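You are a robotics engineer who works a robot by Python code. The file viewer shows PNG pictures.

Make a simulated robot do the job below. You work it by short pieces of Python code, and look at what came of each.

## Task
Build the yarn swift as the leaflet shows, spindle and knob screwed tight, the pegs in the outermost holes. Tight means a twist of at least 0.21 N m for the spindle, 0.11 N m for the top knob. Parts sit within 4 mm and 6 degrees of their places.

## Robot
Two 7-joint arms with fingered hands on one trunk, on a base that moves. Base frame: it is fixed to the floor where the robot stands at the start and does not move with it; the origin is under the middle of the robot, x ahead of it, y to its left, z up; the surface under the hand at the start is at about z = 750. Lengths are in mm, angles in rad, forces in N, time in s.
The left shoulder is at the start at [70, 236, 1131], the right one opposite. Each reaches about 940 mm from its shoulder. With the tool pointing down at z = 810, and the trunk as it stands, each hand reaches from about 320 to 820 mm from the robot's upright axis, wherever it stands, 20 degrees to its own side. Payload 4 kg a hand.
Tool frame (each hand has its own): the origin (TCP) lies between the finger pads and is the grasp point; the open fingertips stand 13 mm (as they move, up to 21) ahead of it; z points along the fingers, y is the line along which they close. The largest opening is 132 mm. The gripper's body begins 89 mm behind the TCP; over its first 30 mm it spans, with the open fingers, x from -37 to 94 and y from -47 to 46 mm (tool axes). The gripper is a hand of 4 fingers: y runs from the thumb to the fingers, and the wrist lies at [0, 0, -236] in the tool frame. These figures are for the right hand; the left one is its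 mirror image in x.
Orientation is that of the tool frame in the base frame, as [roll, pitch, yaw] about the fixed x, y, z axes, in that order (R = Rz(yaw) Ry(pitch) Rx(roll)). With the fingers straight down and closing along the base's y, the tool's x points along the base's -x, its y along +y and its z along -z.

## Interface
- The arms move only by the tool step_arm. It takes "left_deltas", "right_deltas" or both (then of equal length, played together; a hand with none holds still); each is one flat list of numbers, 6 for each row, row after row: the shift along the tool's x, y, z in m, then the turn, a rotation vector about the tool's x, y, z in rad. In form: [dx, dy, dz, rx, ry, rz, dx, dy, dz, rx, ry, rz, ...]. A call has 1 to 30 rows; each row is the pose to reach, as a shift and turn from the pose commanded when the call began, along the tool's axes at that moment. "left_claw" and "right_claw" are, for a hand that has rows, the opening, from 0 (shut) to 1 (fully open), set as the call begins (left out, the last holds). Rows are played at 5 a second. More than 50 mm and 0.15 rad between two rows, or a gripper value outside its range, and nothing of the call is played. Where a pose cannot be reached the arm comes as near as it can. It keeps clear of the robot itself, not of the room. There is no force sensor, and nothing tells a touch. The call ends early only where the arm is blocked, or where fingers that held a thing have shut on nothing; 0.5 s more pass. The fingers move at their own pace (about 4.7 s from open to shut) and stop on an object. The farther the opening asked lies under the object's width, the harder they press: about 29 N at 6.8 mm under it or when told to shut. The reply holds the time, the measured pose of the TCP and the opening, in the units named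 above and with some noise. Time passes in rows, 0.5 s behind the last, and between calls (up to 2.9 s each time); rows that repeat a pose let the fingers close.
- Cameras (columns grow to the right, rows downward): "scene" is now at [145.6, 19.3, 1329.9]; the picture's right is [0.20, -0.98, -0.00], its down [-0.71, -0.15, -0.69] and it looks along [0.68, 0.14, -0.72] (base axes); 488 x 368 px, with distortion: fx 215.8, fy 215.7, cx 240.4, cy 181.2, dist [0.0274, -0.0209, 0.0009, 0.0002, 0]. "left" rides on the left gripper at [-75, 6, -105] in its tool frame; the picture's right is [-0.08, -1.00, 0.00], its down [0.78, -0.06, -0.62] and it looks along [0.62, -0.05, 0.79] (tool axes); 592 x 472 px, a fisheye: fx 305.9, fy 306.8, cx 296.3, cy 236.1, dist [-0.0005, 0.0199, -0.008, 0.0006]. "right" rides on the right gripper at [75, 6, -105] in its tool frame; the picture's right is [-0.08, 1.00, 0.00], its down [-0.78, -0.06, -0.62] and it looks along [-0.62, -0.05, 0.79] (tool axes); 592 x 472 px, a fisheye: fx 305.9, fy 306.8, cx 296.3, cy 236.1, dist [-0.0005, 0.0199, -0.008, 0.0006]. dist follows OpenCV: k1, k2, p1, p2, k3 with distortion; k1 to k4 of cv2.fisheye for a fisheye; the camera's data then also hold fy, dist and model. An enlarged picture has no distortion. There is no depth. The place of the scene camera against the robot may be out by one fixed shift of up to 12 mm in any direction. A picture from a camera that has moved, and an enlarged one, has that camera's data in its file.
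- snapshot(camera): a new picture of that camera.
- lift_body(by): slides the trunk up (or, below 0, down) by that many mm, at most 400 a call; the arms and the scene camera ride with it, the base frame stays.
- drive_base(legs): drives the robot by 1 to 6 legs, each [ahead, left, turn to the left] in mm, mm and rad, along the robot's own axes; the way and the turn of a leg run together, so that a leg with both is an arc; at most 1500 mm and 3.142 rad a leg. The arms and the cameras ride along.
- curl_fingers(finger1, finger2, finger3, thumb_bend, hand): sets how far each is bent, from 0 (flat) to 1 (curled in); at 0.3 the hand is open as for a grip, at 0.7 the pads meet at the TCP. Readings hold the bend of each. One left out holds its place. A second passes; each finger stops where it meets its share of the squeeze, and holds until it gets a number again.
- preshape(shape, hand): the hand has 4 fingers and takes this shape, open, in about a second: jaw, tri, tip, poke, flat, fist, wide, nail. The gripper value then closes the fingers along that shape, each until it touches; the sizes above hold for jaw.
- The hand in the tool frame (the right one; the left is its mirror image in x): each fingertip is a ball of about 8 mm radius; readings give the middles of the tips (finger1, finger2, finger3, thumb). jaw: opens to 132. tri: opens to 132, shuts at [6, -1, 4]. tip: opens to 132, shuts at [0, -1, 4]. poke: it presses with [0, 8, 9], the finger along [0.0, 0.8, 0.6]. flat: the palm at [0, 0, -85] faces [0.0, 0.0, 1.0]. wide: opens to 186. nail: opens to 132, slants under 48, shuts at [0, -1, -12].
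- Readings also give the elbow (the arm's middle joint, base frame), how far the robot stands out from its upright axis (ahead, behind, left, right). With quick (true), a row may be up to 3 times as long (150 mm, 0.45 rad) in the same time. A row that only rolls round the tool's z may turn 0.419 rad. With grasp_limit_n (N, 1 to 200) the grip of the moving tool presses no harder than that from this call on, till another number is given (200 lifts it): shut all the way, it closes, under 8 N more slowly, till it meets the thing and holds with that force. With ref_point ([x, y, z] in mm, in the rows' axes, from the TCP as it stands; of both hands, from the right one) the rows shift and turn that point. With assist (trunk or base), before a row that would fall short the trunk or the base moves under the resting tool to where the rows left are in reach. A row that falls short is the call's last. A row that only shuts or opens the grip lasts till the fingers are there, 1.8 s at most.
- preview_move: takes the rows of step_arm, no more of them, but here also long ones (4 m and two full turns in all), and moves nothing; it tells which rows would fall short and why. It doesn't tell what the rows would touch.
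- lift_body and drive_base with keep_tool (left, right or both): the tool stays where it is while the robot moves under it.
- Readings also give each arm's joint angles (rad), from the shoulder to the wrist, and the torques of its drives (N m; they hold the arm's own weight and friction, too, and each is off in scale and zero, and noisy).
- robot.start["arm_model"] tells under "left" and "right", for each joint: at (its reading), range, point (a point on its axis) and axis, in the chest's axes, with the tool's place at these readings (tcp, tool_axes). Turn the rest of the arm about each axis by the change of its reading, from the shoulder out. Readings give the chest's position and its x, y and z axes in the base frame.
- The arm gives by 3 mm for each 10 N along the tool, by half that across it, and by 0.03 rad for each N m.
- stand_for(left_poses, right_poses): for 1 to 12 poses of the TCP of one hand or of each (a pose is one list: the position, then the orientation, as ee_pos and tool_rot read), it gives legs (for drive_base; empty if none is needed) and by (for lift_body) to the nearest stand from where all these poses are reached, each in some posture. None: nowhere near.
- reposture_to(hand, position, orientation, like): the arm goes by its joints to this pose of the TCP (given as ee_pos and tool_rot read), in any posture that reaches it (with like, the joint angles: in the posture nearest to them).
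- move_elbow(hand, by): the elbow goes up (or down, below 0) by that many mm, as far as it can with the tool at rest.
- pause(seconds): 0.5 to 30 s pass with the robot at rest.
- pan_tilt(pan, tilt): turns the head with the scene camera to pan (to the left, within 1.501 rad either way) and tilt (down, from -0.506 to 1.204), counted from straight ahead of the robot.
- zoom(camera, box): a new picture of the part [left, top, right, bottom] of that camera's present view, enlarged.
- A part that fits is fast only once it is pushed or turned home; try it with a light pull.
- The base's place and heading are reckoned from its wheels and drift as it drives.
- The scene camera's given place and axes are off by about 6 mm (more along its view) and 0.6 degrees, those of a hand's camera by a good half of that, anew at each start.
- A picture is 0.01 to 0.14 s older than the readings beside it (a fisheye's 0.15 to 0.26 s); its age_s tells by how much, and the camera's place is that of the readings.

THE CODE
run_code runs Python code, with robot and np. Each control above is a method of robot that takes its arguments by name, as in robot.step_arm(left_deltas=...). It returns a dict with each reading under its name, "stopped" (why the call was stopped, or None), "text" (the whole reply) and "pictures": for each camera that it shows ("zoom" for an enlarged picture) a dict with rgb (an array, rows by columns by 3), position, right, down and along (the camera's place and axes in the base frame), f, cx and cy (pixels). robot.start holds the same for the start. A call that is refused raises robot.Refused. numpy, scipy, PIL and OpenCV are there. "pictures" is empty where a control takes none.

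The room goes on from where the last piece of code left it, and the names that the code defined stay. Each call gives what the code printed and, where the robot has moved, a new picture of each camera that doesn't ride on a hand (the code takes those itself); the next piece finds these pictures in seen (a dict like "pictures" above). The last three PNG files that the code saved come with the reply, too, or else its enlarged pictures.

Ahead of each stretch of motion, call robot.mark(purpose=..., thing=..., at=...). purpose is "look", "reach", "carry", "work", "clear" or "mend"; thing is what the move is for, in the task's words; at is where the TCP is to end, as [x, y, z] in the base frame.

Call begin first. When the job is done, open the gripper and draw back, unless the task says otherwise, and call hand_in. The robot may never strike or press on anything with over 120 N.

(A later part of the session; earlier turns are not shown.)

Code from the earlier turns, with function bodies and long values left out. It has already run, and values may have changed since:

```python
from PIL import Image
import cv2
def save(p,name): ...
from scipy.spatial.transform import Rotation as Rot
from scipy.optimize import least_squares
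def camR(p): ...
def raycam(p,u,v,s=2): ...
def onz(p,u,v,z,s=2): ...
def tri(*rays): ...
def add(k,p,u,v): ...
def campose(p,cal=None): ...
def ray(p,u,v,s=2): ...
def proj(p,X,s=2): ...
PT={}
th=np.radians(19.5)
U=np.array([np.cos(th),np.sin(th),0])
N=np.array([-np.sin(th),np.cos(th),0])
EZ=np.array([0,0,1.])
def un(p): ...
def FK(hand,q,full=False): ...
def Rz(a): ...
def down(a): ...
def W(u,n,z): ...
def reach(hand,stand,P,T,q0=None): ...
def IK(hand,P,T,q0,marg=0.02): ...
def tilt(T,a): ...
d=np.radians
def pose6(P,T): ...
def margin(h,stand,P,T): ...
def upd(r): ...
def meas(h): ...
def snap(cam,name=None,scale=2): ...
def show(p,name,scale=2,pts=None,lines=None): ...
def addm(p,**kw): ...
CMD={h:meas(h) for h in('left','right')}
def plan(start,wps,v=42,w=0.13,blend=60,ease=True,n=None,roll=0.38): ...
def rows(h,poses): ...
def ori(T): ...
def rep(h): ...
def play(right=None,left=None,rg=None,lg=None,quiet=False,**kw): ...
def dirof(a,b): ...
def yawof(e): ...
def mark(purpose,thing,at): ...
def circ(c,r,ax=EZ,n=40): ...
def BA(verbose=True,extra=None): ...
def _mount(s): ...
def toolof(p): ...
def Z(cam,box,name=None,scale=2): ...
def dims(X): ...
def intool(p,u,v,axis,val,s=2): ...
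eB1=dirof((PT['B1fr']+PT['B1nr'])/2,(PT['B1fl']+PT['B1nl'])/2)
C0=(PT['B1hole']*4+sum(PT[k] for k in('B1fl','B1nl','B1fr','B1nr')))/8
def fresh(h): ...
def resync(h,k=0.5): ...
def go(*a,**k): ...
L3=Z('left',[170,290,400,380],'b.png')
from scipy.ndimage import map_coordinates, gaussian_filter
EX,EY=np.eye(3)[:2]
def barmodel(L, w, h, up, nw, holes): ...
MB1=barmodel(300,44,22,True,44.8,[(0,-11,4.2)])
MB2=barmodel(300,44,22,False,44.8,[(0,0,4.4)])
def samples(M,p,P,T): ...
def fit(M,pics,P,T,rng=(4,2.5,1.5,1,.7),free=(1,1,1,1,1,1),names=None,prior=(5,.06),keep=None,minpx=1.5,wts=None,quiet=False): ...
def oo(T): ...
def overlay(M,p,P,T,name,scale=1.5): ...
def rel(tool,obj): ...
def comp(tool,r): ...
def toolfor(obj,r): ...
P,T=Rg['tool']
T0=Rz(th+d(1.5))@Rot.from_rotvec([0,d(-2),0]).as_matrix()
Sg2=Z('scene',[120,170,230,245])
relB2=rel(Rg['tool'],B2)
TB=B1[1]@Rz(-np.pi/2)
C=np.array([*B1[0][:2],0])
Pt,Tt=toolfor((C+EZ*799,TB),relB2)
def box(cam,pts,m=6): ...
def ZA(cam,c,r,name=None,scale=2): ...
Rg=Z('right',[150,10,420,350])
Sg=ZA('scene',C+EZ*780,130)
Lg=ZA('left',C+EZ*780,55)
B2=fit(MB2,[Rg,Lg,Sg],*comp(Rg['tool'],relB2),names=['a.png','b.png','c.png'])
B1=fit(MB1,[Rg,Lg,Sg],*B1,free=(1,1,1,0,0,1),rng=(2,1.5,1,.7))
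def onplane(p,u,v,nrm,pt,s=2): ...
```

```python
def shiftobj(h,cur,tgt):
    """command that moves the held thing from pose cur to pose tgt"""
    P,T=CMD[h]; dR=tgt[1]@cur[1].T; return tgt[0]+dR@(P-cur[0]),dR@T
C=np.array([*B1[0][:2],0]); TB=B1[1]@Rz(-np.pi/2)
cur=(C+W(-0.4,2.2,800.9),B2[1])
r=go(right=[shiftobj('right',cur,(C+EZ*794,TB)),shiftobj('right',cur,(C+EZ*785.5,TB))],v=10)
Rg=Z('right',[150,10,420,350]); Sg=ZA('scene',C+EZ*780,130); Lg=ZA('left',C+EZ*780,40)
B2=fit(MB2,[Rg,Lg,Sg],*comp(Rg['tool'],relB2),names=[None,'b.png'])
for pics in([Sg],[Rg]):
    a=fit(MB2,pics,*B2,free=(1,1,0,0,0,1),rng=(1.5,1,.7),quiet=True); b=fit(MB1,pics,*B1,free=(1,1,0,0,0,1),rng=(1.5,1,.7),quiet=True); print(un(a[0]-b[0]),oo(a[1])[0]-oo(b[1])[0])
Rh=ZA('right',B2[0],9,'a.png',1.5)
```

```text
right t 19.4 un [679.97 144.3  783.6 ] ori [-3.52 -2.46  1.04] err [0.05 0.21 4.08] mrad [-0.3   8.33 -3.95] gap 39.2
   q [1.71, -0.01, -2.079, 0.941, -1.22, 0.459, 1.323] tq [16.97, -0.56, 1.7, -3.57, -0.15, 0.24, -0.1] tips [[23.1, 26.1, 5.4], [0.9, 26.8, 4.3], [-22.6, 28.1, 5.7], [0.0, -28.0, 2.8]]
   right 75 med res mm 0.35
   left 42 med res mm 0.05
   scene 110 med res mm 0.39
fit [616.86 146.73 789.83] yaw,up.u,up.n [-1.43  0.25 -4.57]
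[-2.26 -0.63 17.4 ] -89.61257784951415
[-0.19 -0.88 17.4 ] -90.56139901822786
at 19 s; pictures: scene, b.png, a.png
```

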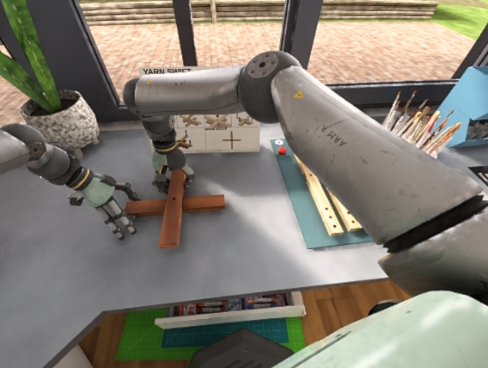

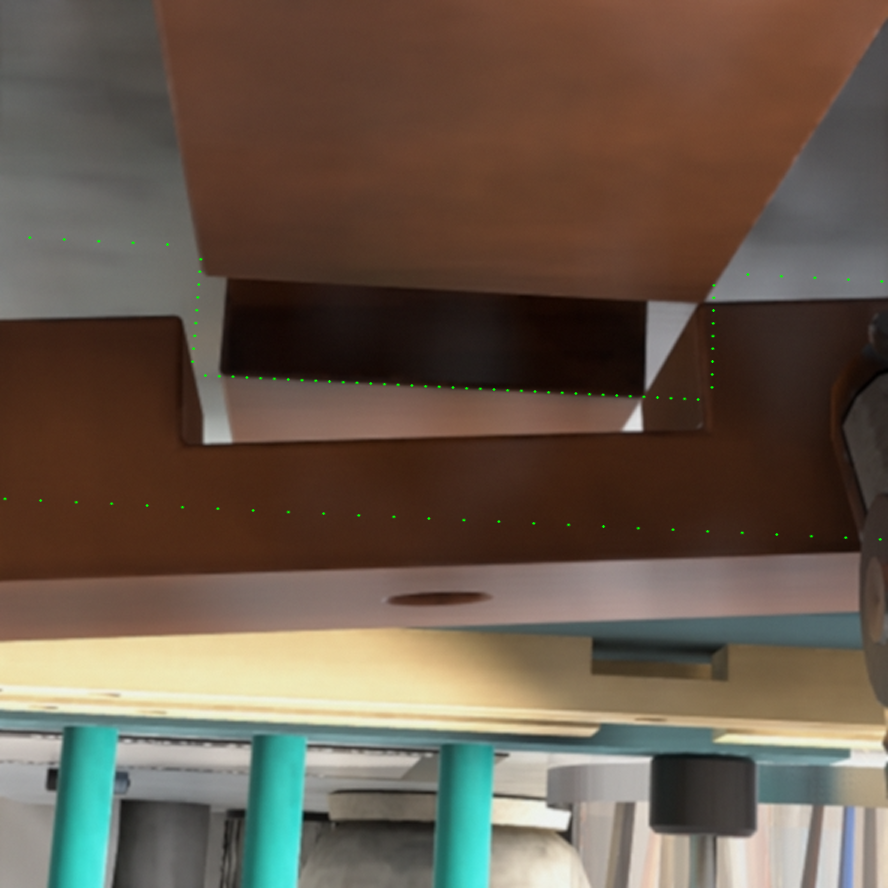

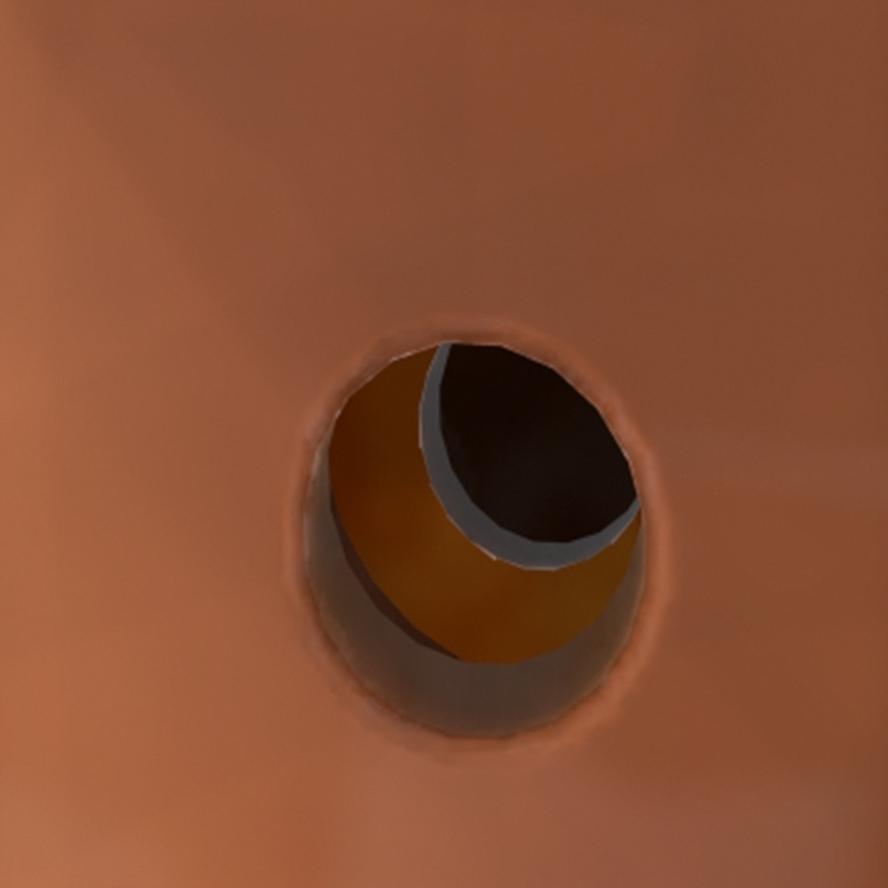

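```python
def Ry(a): return Rot.from_rotvec([0,a,0]).as_matrix()
def Rx(a): return Rot.from_rotvec([a,0,0]).as_matrix()
MB1=barmodel(300,43.8,22,True,45.2,[(0,-11,4.2)]); MB2=barmodel(300,43.8,22,False,45.2,[(0,0,4.4)])
B2=fit(MB2,[Rg,Lg,Sg],C+W(0.8,-1,796),TB@Ry(d(4.8)),names=['a.png','b.png','c.png'],rng=(2.5,1.5,1,.7))
for pics in([Sg],[Rg],[Lg]):
    a=fit(MB2,pics,*B2,free=(1,1,0,0,0,1),rng=(1.5,1,.7),quiet=True); b=fit(MB1,pics,*B1,free=(1,1,0,0,0,1),rng=(1.5,1,.7),quiet=True); print(un(a[0]-b[0]),oo(a[1])[0]-oo(b[1])[0],un(b[0]))
for sx in(1,-1):
    for sy in (1,-1): print(sx,sy,TB.T@(B2[0]+B2[1]@np.array([sx*22.5,sy*22,-22])-C))
print(rel(Rg['tool'],B2),relB2)
```

```text
right 176 med res mm 0.08
   left 83 med res mm 0.15
   scene 380 med res mm 0.16
fit [618.34 147.17 795.91] yaw,up.u,up.n [-1.75  5.13  0.79]
[ 1.37 -0.22 23.48] -90.02141242963498 [617.04 147.42 772.43]
[ 0.82 -1.26 23.48] -90.07000357646453 [617.48 148.38 772.43]
[ 0.87 -0.94 23.48] -91.73396104038125 [616.31 147.82 772.43]
1 1 [ 21.43  21.51 771.63]
1 -1 [ 21.44 -22.48 772.36]
-1 1 [-23.39  21.56 775.64]
-1 -1 [-23.38 -22.43 776.37]
(array([61.83, -2.27, -8.1 ]), array([[-1.  ,  0.03, -0.04],
       [ 0.03,  1.  ,  0.03],
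       [ 0.04,  0.03, -1.  ]])) (array([62.74, -2.81, -1.92]), array([[-1.  ,  0.03,  0.04],
       [ 0.03,  1.  ,  0.03],
       [-0.04,  0.03, -1.  ]]))
at 19 s; pictures: a.png, b.png, c.png
```

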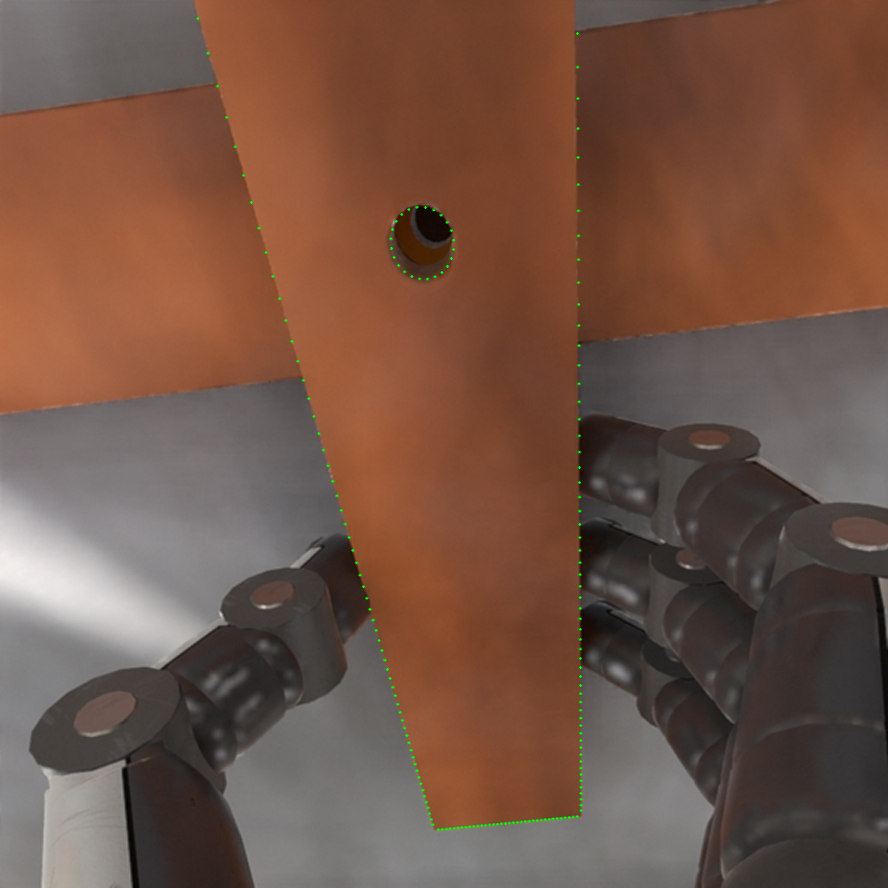

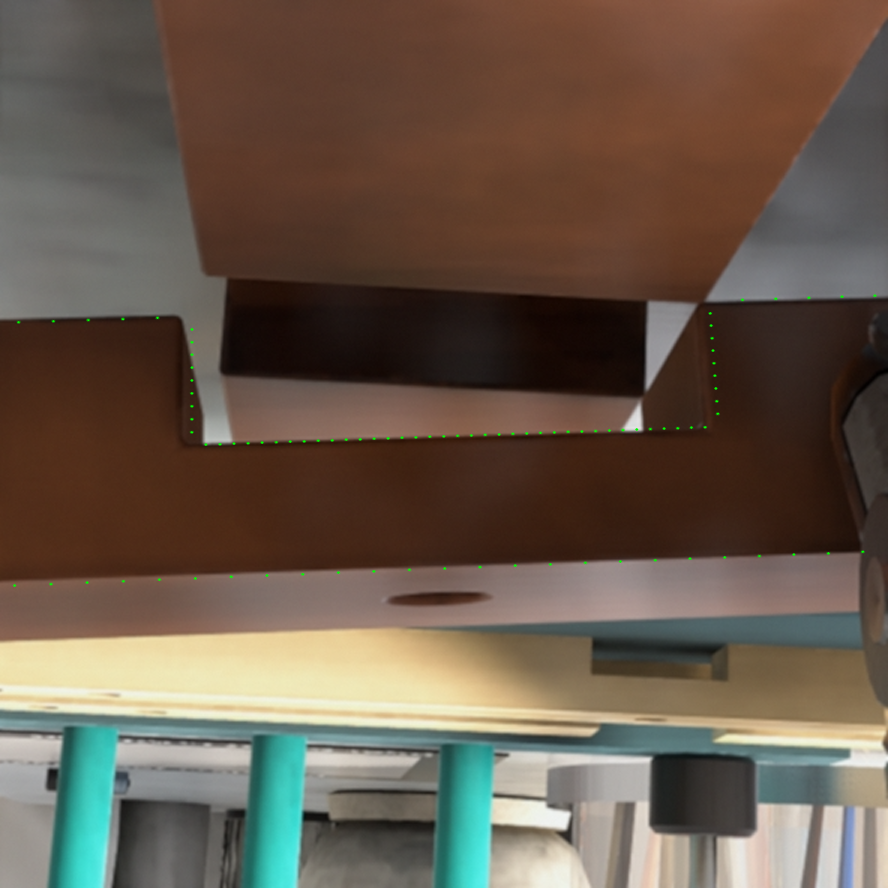

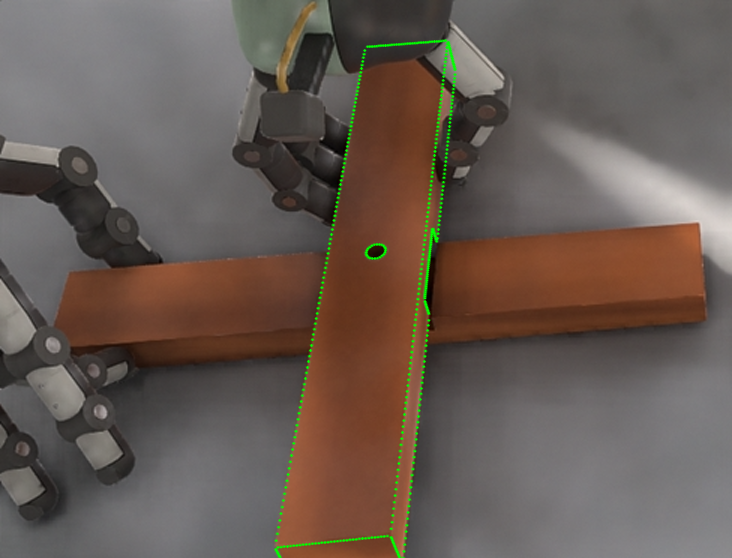

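```python
relB2n=rel(Rg['tool'],B2)
relm=(relB2n[0]*.7+relB2[0]*.3,Rot.from_matrix([relB2n[1],relB2[1]]).mean([.7,.3]).as_matrix())
Pt,Tt=toolfor((C+W(0.6,0.6,797.5),TB),relm)
mark('mend','second base bar',Pt)
print(un(Pt),ori(Tt),un(CMD['right'][0]),ori(CMD['right'][1]))
r=go(right=[(Pt-EZ*1,Tt)],v=10,w=.05)
def lookB():
    global Rg,Sg,Lg,B2,relB2,Rh
    Rg=Z('right',[150,10,420,350]); Sg=ZA('scene',C+EZ*780,130); Lg=ZA('left',C+EZ*780,40)
    B2=fit(MB2,[Rg,Lg,Sg],*comp(Rg['tool'],relB2),names=[None,'b.png']); relB2=rel(Rg['tool'],B2)
    for pics in([Sg],[Rg],[Lg]):
        a=fit(MB2,pics,*B2,free=(1,1,0,0,0,1),rng=(1.5,1,.7),quiet=True); b=fit(MB1,pics,*B1,free=(1,1,0,0,0,1),rng=(1.5,1,.7),quiet=True); print(un(a[0]-b[0]),oo(a[1])[0]-oo(b[1])[0],un(b[0]))
    Rh=ZA('right',B2[0],9,'a.png',1)
relB2=relm; lookB()
```

```text
[680.21 146.83 792.49] [-3.37  1.17  1.84] [679.92 144.09 779.52] [-3.29 -1.99  1.05]
right t 20.4 un [681.11 147.82 792.6 ] ori [-3.44  1.33  2.02] err [0.9  0.99 1.11] mrad [ 3.2  -2.73 -1.24] gap 39.5
   q [1.737, 0.045, -2.032, 1.07, -1.197, 0.349, 1.396] tq [20.34, 1.48, 4.22, -3.93, 0.04, 0.21, 0.02] tips [[23.1, 26.1, 5.4], [0.9, 26.8, 4.3], [-23.3, 27.1, 4.8], [-0.6, -29.0, 3.5]]
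   right 175 med res mm 0.11
   left 86 med res mm 0.15
   scene 323 med res mm 0.16
fit [616.67 149.55 795.23] yaw,up.u,up.n [-1.72 -1.23 -0.46]
[-0.98  1.98 22.8 ] -90.08671919409085 [617.79 147.52 772.43]
[-0.75  1.8  22.8 ] -90.31963300953446 [617.47 148.13 772.43]
[-0.65  2.48 22.8 ] -91.20638535459076 [616.78 146.66 772.43]
at 20 s; pictures: scene, b.png, a.png
```

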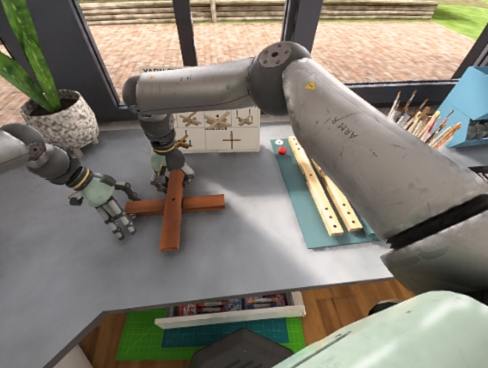

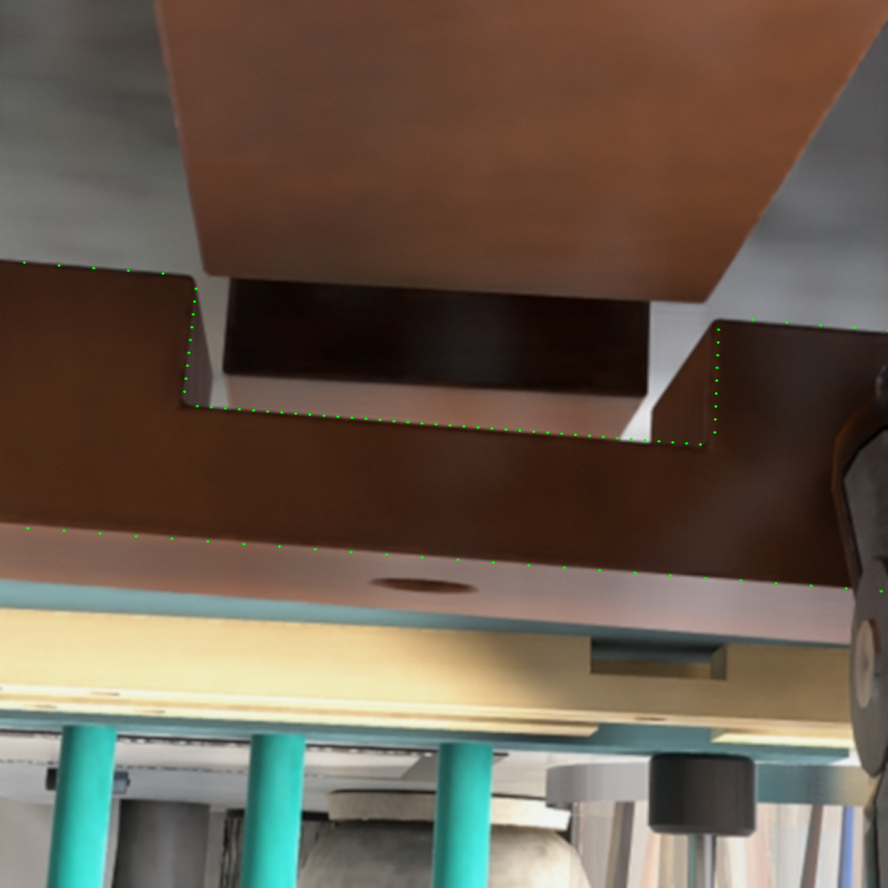

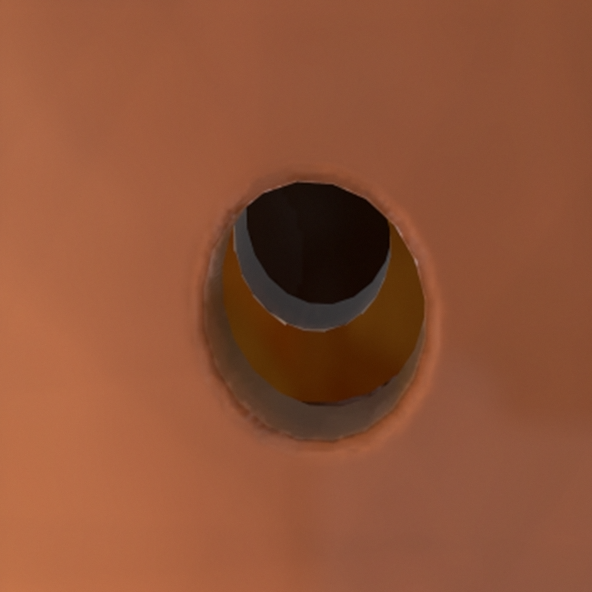

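```python
print(un(onz(Rh,315,310,795.2,1)),un(onz(Rh,312,243,761.3,1)))
cur=(C+W(0,2.0,773.2),B2[1])
mark('carry','second base bar',CMD['right'][0]-EZ*23)
Tl=TB@Rx(d(0.3))
r=play(right=[shiftobj('right',cur,(C+W(0,n,z),Tl)) for n,z in((0.8,773.2),(0.2,772.6),(0.2,771),(0.2,769))])
lookB()
```

```text
[616.61 149.96 795.2 ] [617.81 148.46 761.3 ]
right t 21.6 un [679.93 147.18 786.1 ] ori [-3.54  0.04  1.58] err [-0.66  2.06  0.15] mrad [-1.75 -1.57 -2.85] gap 39.5
   q [1.723, 0.035, -2.04, 1.038, -1.203, 0.374, 1.374] tq [19.73, 1.35, 3.46, -3.97, -0.07, 0.22, 0.13] tips [[23.1, 26.1, 5.4], [0.9, 26.8, 4.3], [-23.3, 27.1, 4.8], [-0.6, -29.0, 3.5]]
   right 154 med res mm 0.14
   left 87 med res mm 0.14
   scene 261 med res mm 0.41
fit [615.9  146.55 791.67] yaw,up.u,up.n [-2.26 -0.22  0.05]
[-1.03 -0.26 19.24] -90.01130248617235 [617.23 147.48 772.43]
[-0.89 -1.78 19.24] -90.17792823794166 [616.79 147.51 772.43]
[-0.85 -0.86 19.24] -91.87093908995071 [616.26 147.43 772.43]
at 22 s; pictures: scene, b.png, a.png
```

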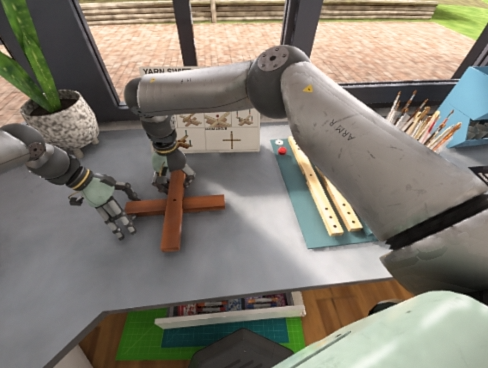

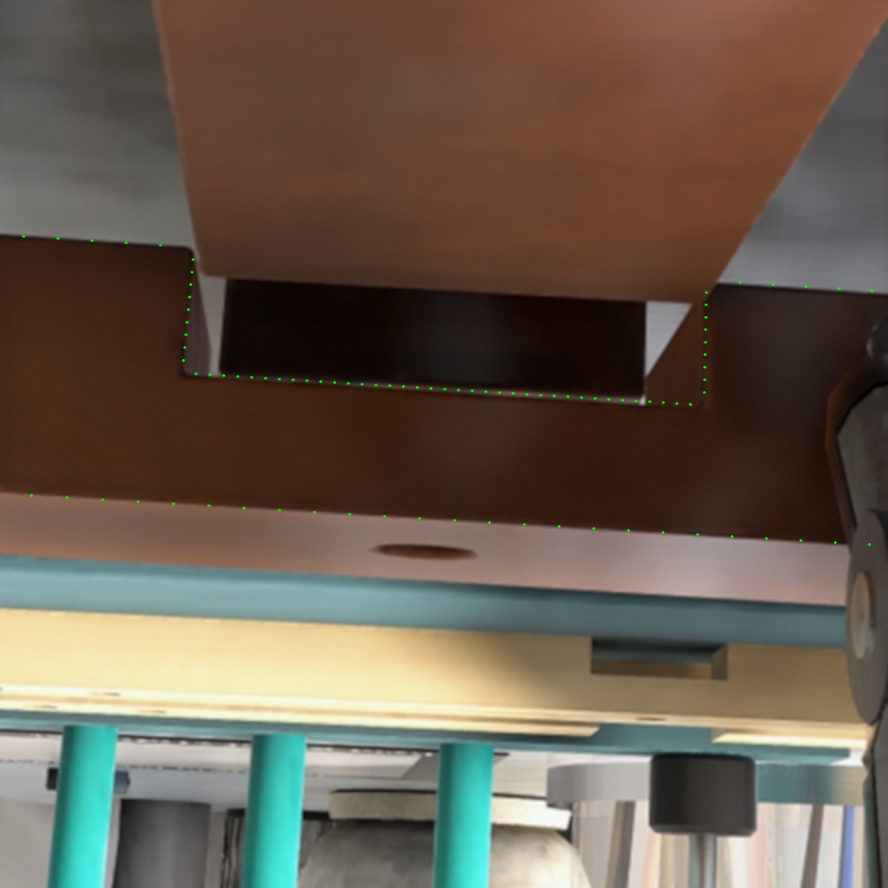

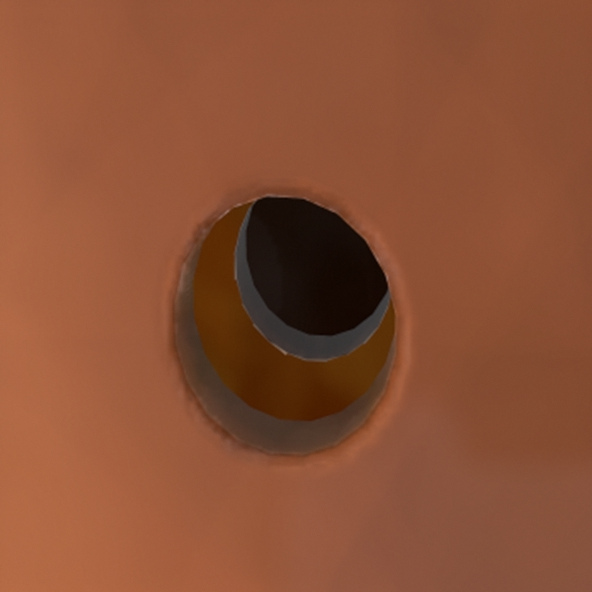

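```python
off=onz(Rh,286,324,791.7,1)-onz(Rh,315,274,761.3,1); off[2]=0; print(un(off))
cur=(C+W(-0.6,0,769.7)+N*np.clip(off@N,-.7,.7)*0.7,B2[1]@Rz(d(0.3)))
r=play(right=[shiftobj('right',cur,(C+EZ*z,TB)) for z in(767,763.5,761.5,760,758,756)])
lookB()
```

```text
[-1.22 -0.01  0.  ]
right t 23.1 un [680.44 145.62 775.6 ] ori [-2.93 -0.53  1.9 ] err [-0.82  0.21  3.6 ] mrad [2.86 4.33 3.44] gap 39.6
   q [1.698, 0.021, -2.053, 0.998, -1.189, 0.386, 1.347] tq [18.1, 0.03, 1.94, -3.94, -0.07, 0.04, -0.08] tips [[23.1, 26.1, 5.4], [0.1, 25.5, 5.5], [-23.3, 27.1, 4.8], [-0.6, -29.0, 3.5]]
   right 176 med res mm 0.11
   left 72 med res mm 0.10
   scene 302 med res mm 0.18
fit [618.89 147.5  783.61] yaw,up.u,up.n [-1.24  2.85 -1.16]
[ 1.19  0.4  11.17] -89.37514243649491 [617.3  147.34 772.43]
[ 1.09 -0.94 11.17] -89.55942184893742 [617.88 148.29 772.43]
[ 0.86 -0.85 11.17] -90.73212951699058 [616.42 147.87 772.43]
at 23 s; pictures: scene, b.png, a.png
```

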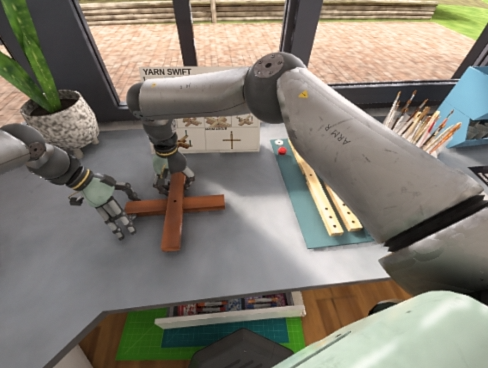

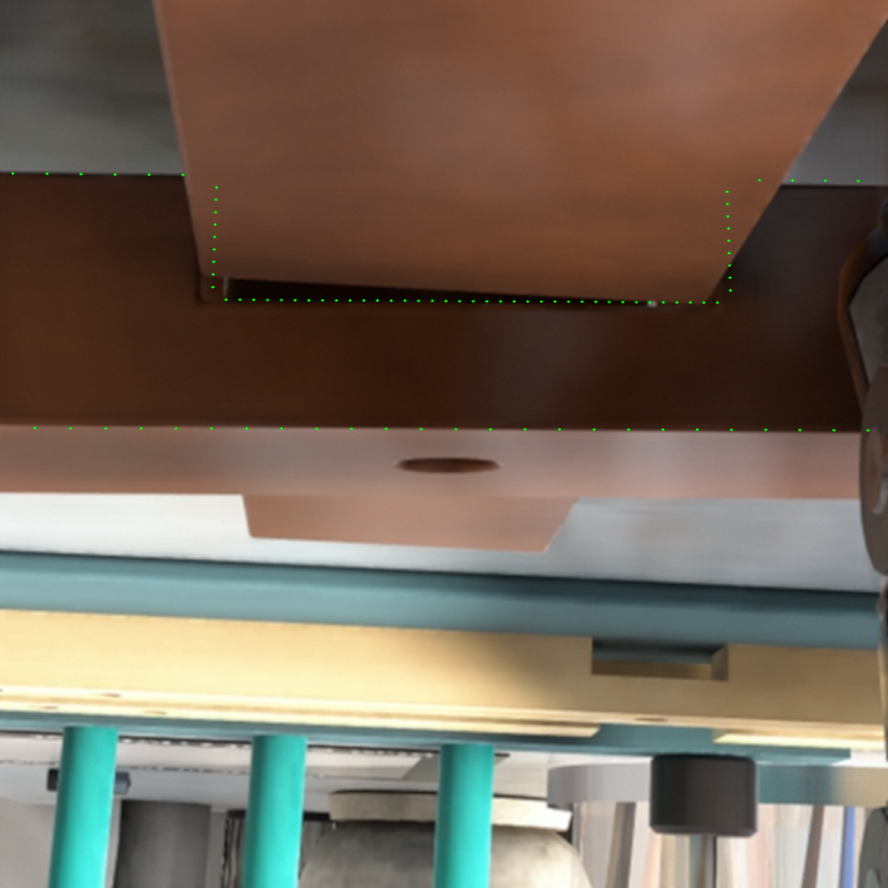

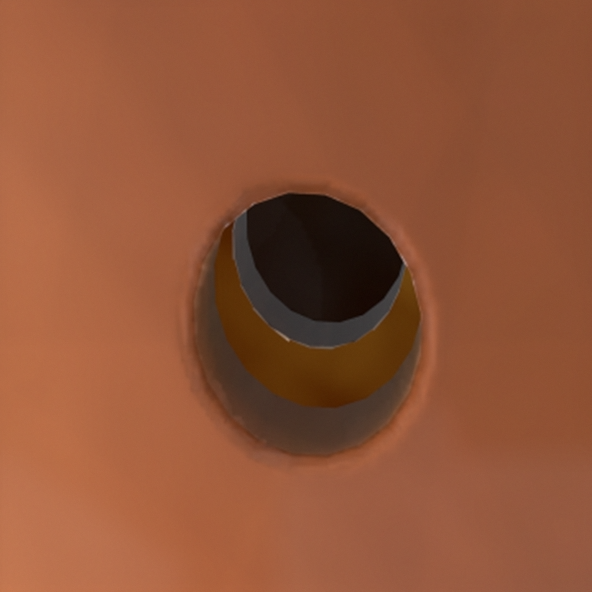

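```python
def ring(r,z=0,n=48): return np.array([(np.array([r*np.cos(a),r*np.sin(a),z]),np.array([-np.sin(a),np.cos(a),0]),EZ,EZ) for a in np.arange(n)/n*2*np.pi])
a=onz(Rh,308,324,783.6,1); b=onz(Rh,319,257,761.3,1); print(un(a),un(b))
print([un(onz(Rh,*q,783.6,1)) for q in((194,310),(422,330),(308,456),(300,192))],[un(onz(Rh,*q,761.3,1)) for q in((232,245),(405,265),(325,348))])
Lh=ZA('left',C+TB@np.array([22,22,772]),8,'a.png',1.5); Lh2=ZA('left',C+TB@np.array([-22,22,772]),8,'b.png',1); Sh=ZA('scene',C+EZ*775,45,'c.png')
```

```text
[619.   147.46 783.6 ] [618.61 147.13 761.3 ]
[array([617.94, 143.09, 783.6 ]), array([619.8 , 151.92, 783.6 ]), array([623.57, 146.6 , 783.6 ]), array([614.67, 147.97, 783.6 ])] [array([617.6 , 143.14, 761.3 ]), array([619.47, 151.14, 761.3 ]), array([622.33, 146.74, 761.3 ])]
at 23 s; pictures: a.png, b.png, c.png
```

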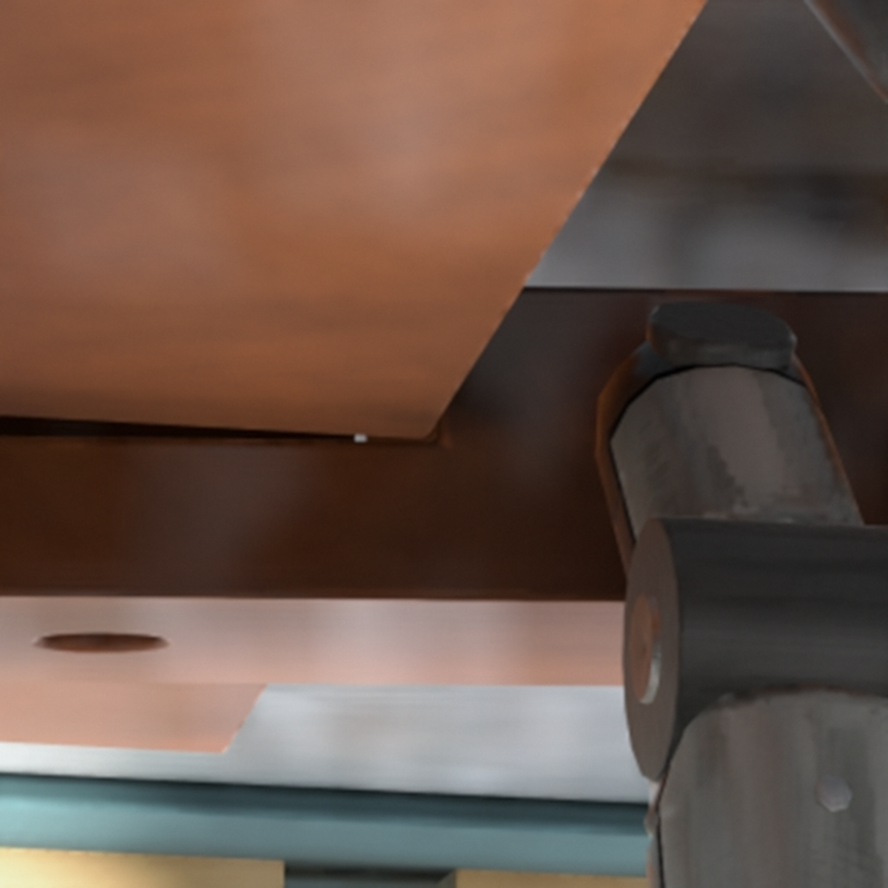

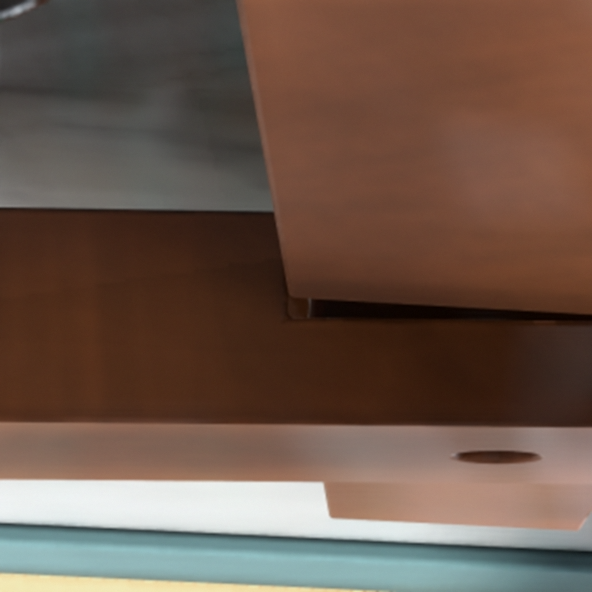

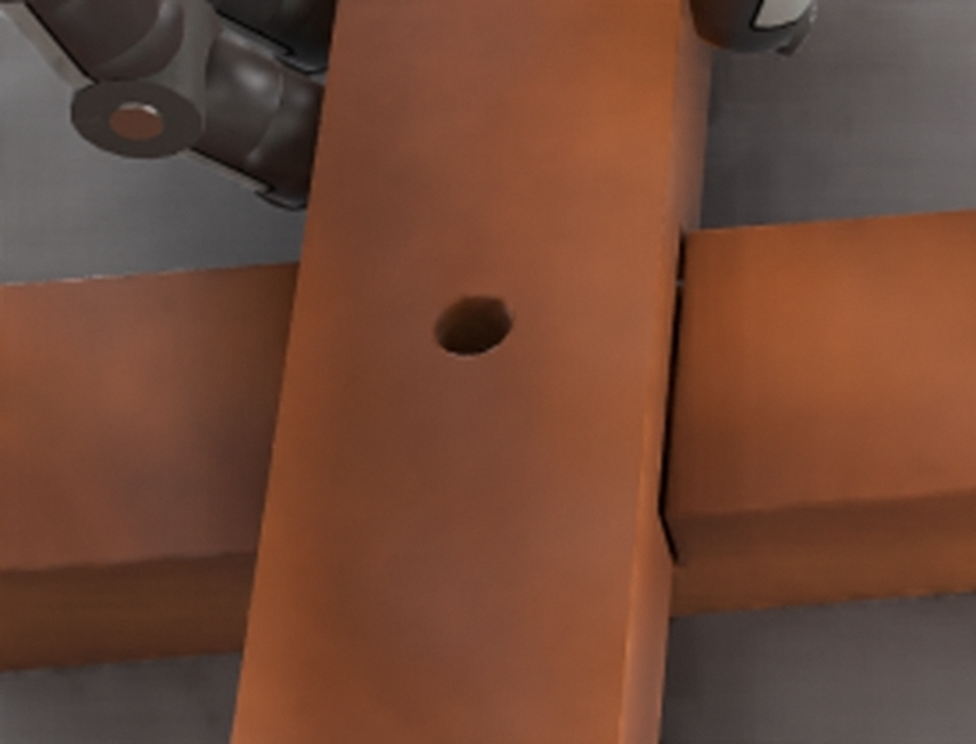

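```python
cur=(C+EZ*756,TB); Tl=TB@Rz(d(-0.5))
mark('mend','second base bar',CMD['right'][0])
r=play(right=[shiftobj('right',cur,(C+W(0,n,z),Tl)) for n,z in((-.3,760),(-.8,762),(-.8,761),(-.8,759),(-.8,756))])
lookB()
```

```text
right t 24.3 un [680.97 145.32 773.  ] ori [-3.45 -0.7   1.8 ] err [-0.27  1.28  1.  ] mrad [1.09 7.42 3.19] gap 39.6
   q [1.695, 0.024, -2.051, 0.997, -1.192, 0.382, 1.353] tq [18.25, -0.04, 2.27, -3.46, -0.29, 0.4, -0.08] tips [[23.1, 26.1, 5.4], [-0.7, 26.8, 4.2], [-23.3, 27.1, 4.8], [-0.6, -29.0, 3.5]]
   right 176 med res mm 0.17
   left 52 med res mm 0.28
   scene 332 med res mm 0.18
fit [617.93 147.09 782.22] yaw,up.u,up.n [-1.91  3.08 -0.56]
[ 1.74 -0.44  9.79] -90.06384866643388 [617.2  147.61 772.43]
[ 1.49 -0.4   9.79] -89.82627366483342 [616.35 147.57 772.43]
[-1.16 -1.92  9.79] -93.90997997853495 [616.41 147.7  772.43]
at 24 s; pictures: scene, b.png, a.png
```

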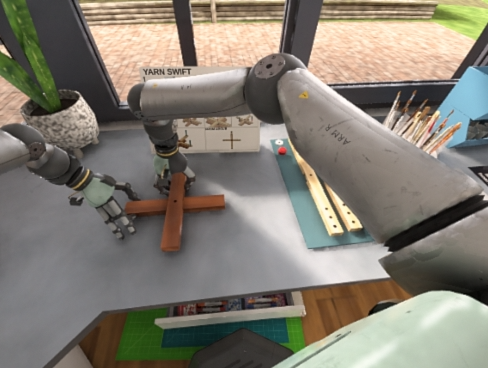

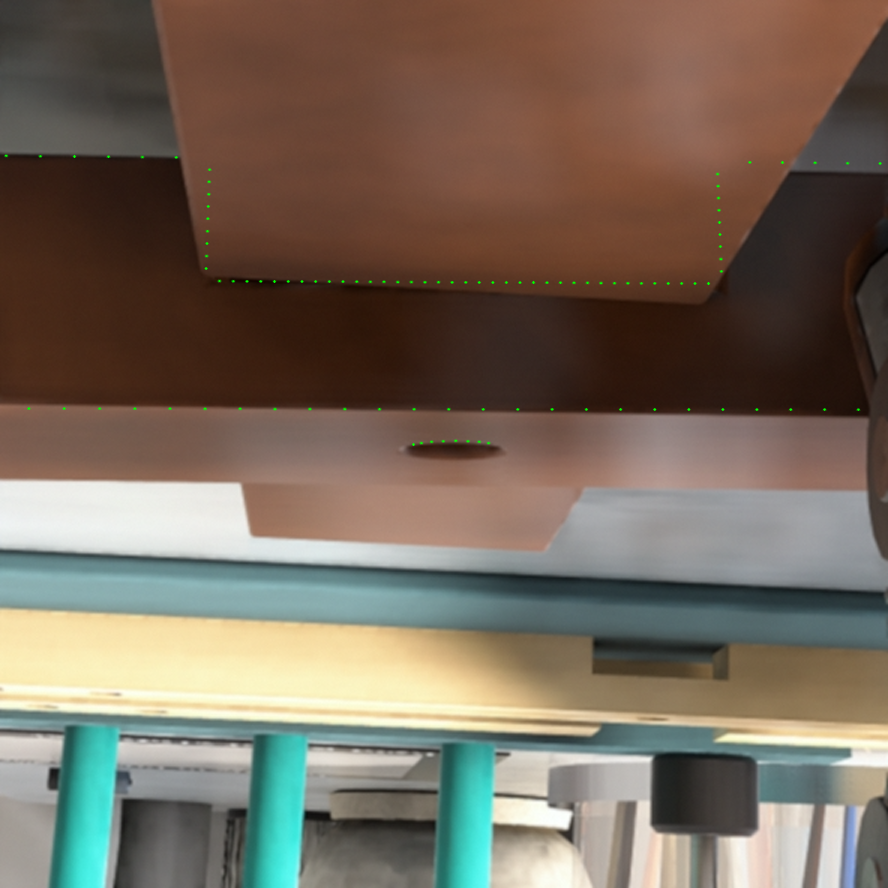

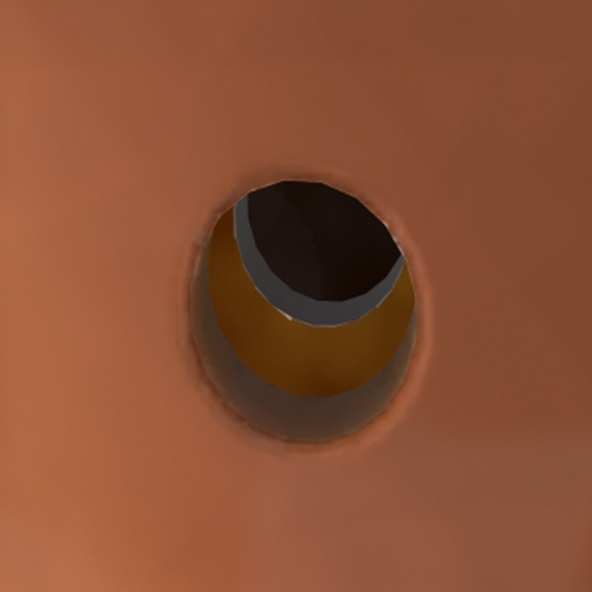

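```python
P0,T0=CMD['right']; piv=P0+T0@np.array([0,0,5])
ps=[]
for a,dz,du,dn in((1.5,0,-.3,-.2),(3,-.5,-.5,-.3),(4,-1.5,-.3,0),(4,-3,-.3,0)):
    R=Rot.from_rotvec(-TB[:,1]*d(a)).as_matrix(); ps.append((piv+R@(P0-piv)+W(du,dn,dz),R@T0))
mark('work','second base bar',ps[-1][0])
r=play(right=ps)
lookB()
```

```text
right t 25.4 un [678.83 144.07 768.9 ] ori [-3.6   3.6   1.58] err [-1.76  0.01 -0.09] mrad [-0.56  2.29 -1.78] gap 39.6
   q [1.7, 0.061, -2.03, 1.114, -1.168, 0.26, 1.429] tq [18.78, 1.13, 2.84, -3.75, -0.52, -0.25, -0.1] tips [[23.1, 26.1, 5.4], [0.3, 26.3, 4.8], [-23.3, 27.1, 4.8], [-0.6, -29.0, 3.5]]
   right 175 med res mm 0.10
   left 64 med res mm 0.16
   scene 266 med res mm 0.34
fit [616.73 146.09 774.53] yaw,up.u,up.n [-2.5  -0.21 -0.26]
[-0.03 -0.13  2.1 ] -90.2043442357736 [616.75 146.59 772.43]
[0.4  0.31 2.1 ] -90.50055501084141 [616.45 145.65 772.43]
[-0.26 -1.07  2.1 ] -92.8337356789428 [616.02 146.93 772.43]
at 25 s; pictures: scene, b.png, a.png
```

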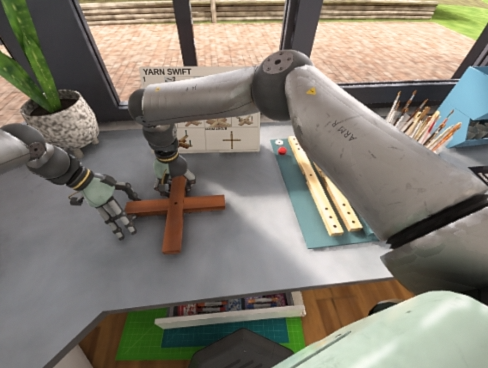

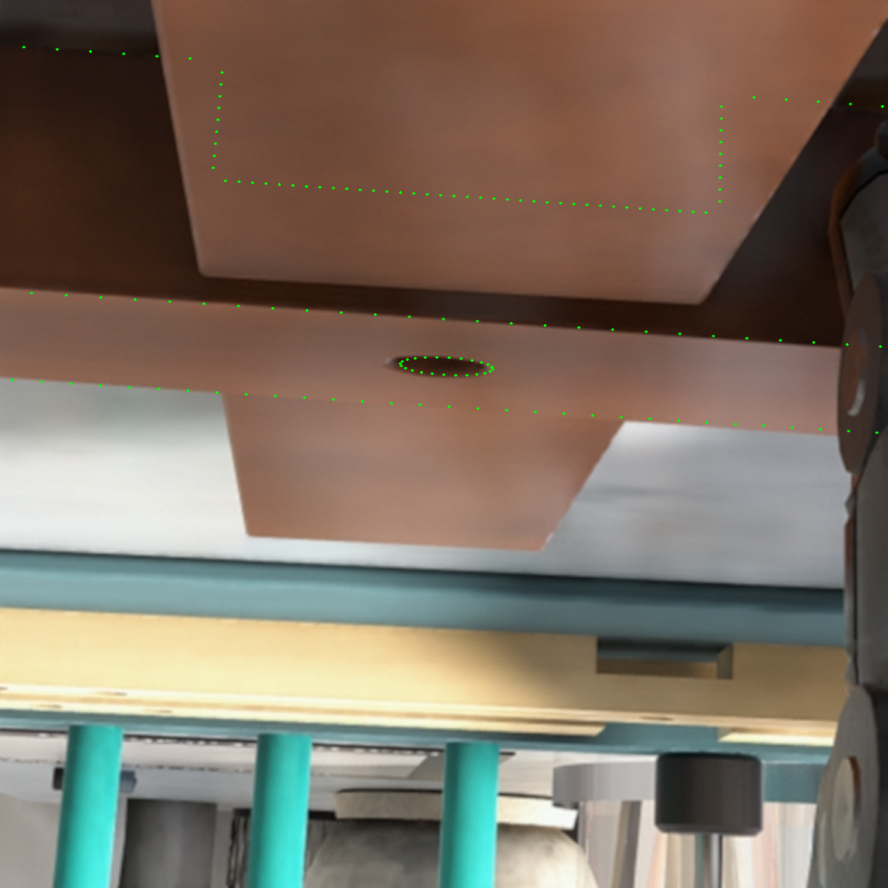

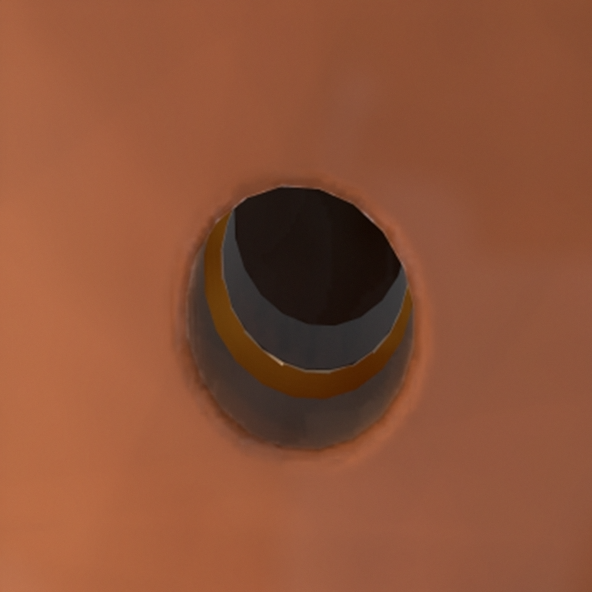

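```python
P0,T0=CMD['right']
mark('work','second base bar',P0-EZ*3)
r=play(right=[(P0+W(0.3,0.3,-z),T0) for z in(2,4,6)])
lookB()
```

```text
right t 26.2 un [680.12 145.62 768.  ] ori [-3.54  3.49  1.65] err [-0.77  1.27  5.01] mrad [ 0.56  4.22 -0.72] gap 39.6
   q [1.695, 0.056, -2.033, 1.101, -1.168, 0.262, 1.424] tq [16.71, 0.87, 2.23, -3.19, -0.24, -0.28, -0.03] tips [[23.1, 26.1, 5.4], [0.3, 26.3, 4.8], [-23.3, 27.1, 4.8], [-0.6, -29.0, 3.5]]
   right 176 med res mm 0.09
   left 85 med res mm 0.15
   scene 258 med res mm 0.33
fit [616.22 146.57 772.46] yaw,up.u,up.n [-2.36  0.59  0.22]
[ 0.12 -0.3   0.03] -90.11904626352722 [616.75 147.21 772.43]
[ 0.11 -1.    0.03] -90.6731760606346 [616.04 147.22 772.43]
[ 0.09 -0.3   0.03] -92.43915054968834 [615.92 146.57 772.43]
at 26 s; pictures: scene, b.png, a.png
```

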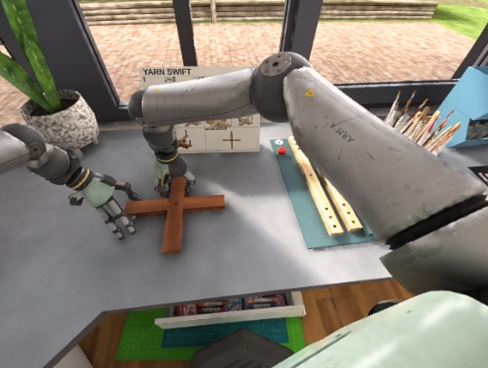

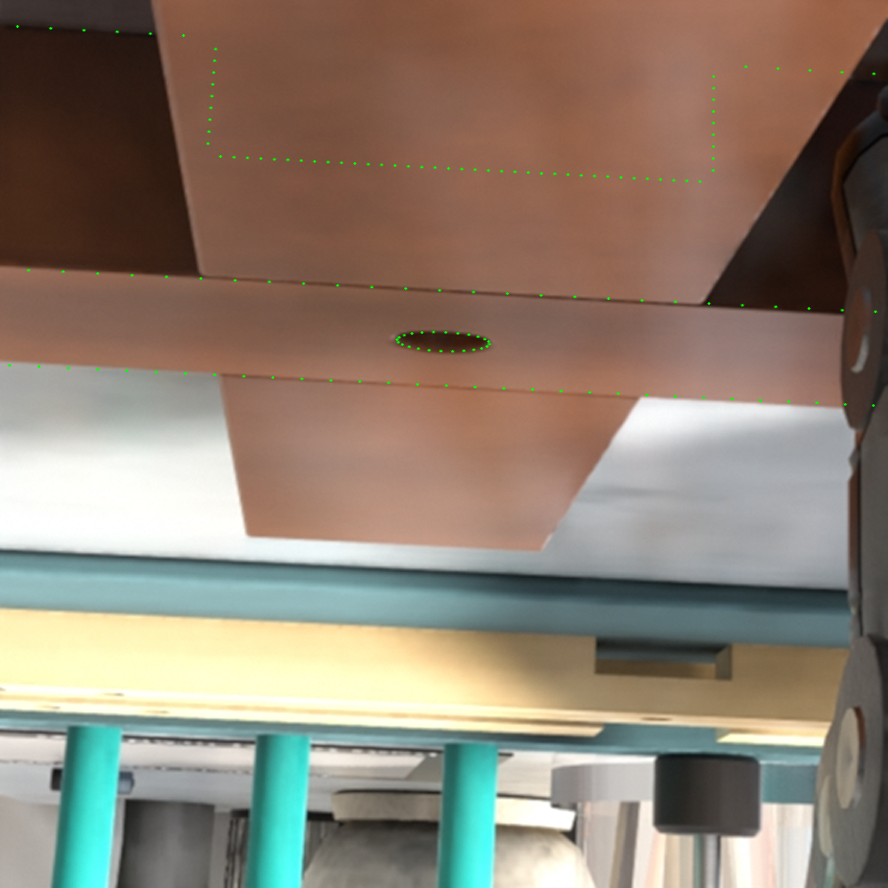

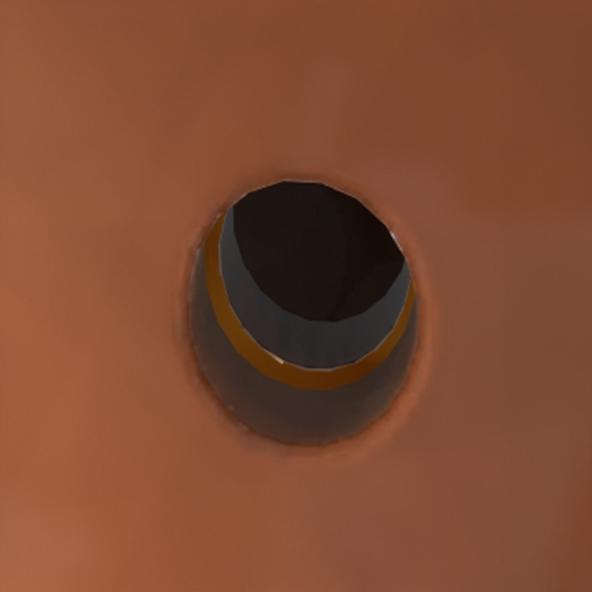

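```python
P0,T0=CMD['right']
mark('clear','second base bar',P0+W(0,-25,75))
r=play(right=[(P0+EZ*4,T0),(P0+EZ*5,T0),(P0+EZ*7,T0)]+plan((P0+EZ*7,T0),[(P0+EZ*50,T0),(P0+W(0,-25,80),down(th-d(5)))],v=30),rg=70)
SP=PT['sptop'].copy(); SP[2]=0; Ts=down(th-d(30))
mark('reach','spindle',SP+EZ*792)
upd(robot.preshape(shape='tip',hand='right'))
r=go(right=[(W(700,-200,900),down(th-d(22))),(SP+EZ*900,Ts),(SP+EZ*845,Ts)],rg=50)
R3=snap('right','a.png')
```

```text
right t 28.3 un [680.27 117.88 842.3 ] ori [-4.97 -0.03  0.27] err [-0.62 -1.47 -0.69] mrad [4.66 0.6  0.52] gap 69.0
   q [1.847, 0.096, -2.053, 1.145, -1.255, 0.442, 1.414] tq [19.6, 0.71, 3.71, -4.39, -0.07, -0.02, 0.02] tips [[22.8, 41.8, 4.7], [0.3, 42.4, 5.2], [-22.5, 42.7, 6.2], [-0.6, -43.4, 3.6]]
right t 32.9 un [ 701.61 -420.1   843.4 ] ori [-29.73   0.2    0.12] err [-2.35 -2.86 -1.6 ] mrad [ 2.12 -3.52  4.67] gap 50.4
   q [2.147, 1.133, -2.389, 1.318, -1.349, 0.302, 0.915] tq [13.02, -10.08, 4.27, -3.13, 0.05, 0.06, 0.06] tips [[22.6, 101.5, -10.8], [0.4, 33.1, 6.0], [-22.9, 103.1, -12.4], [0.3, -35.1, 3.6]]
at 33 s; pictures: scene, a.png
```

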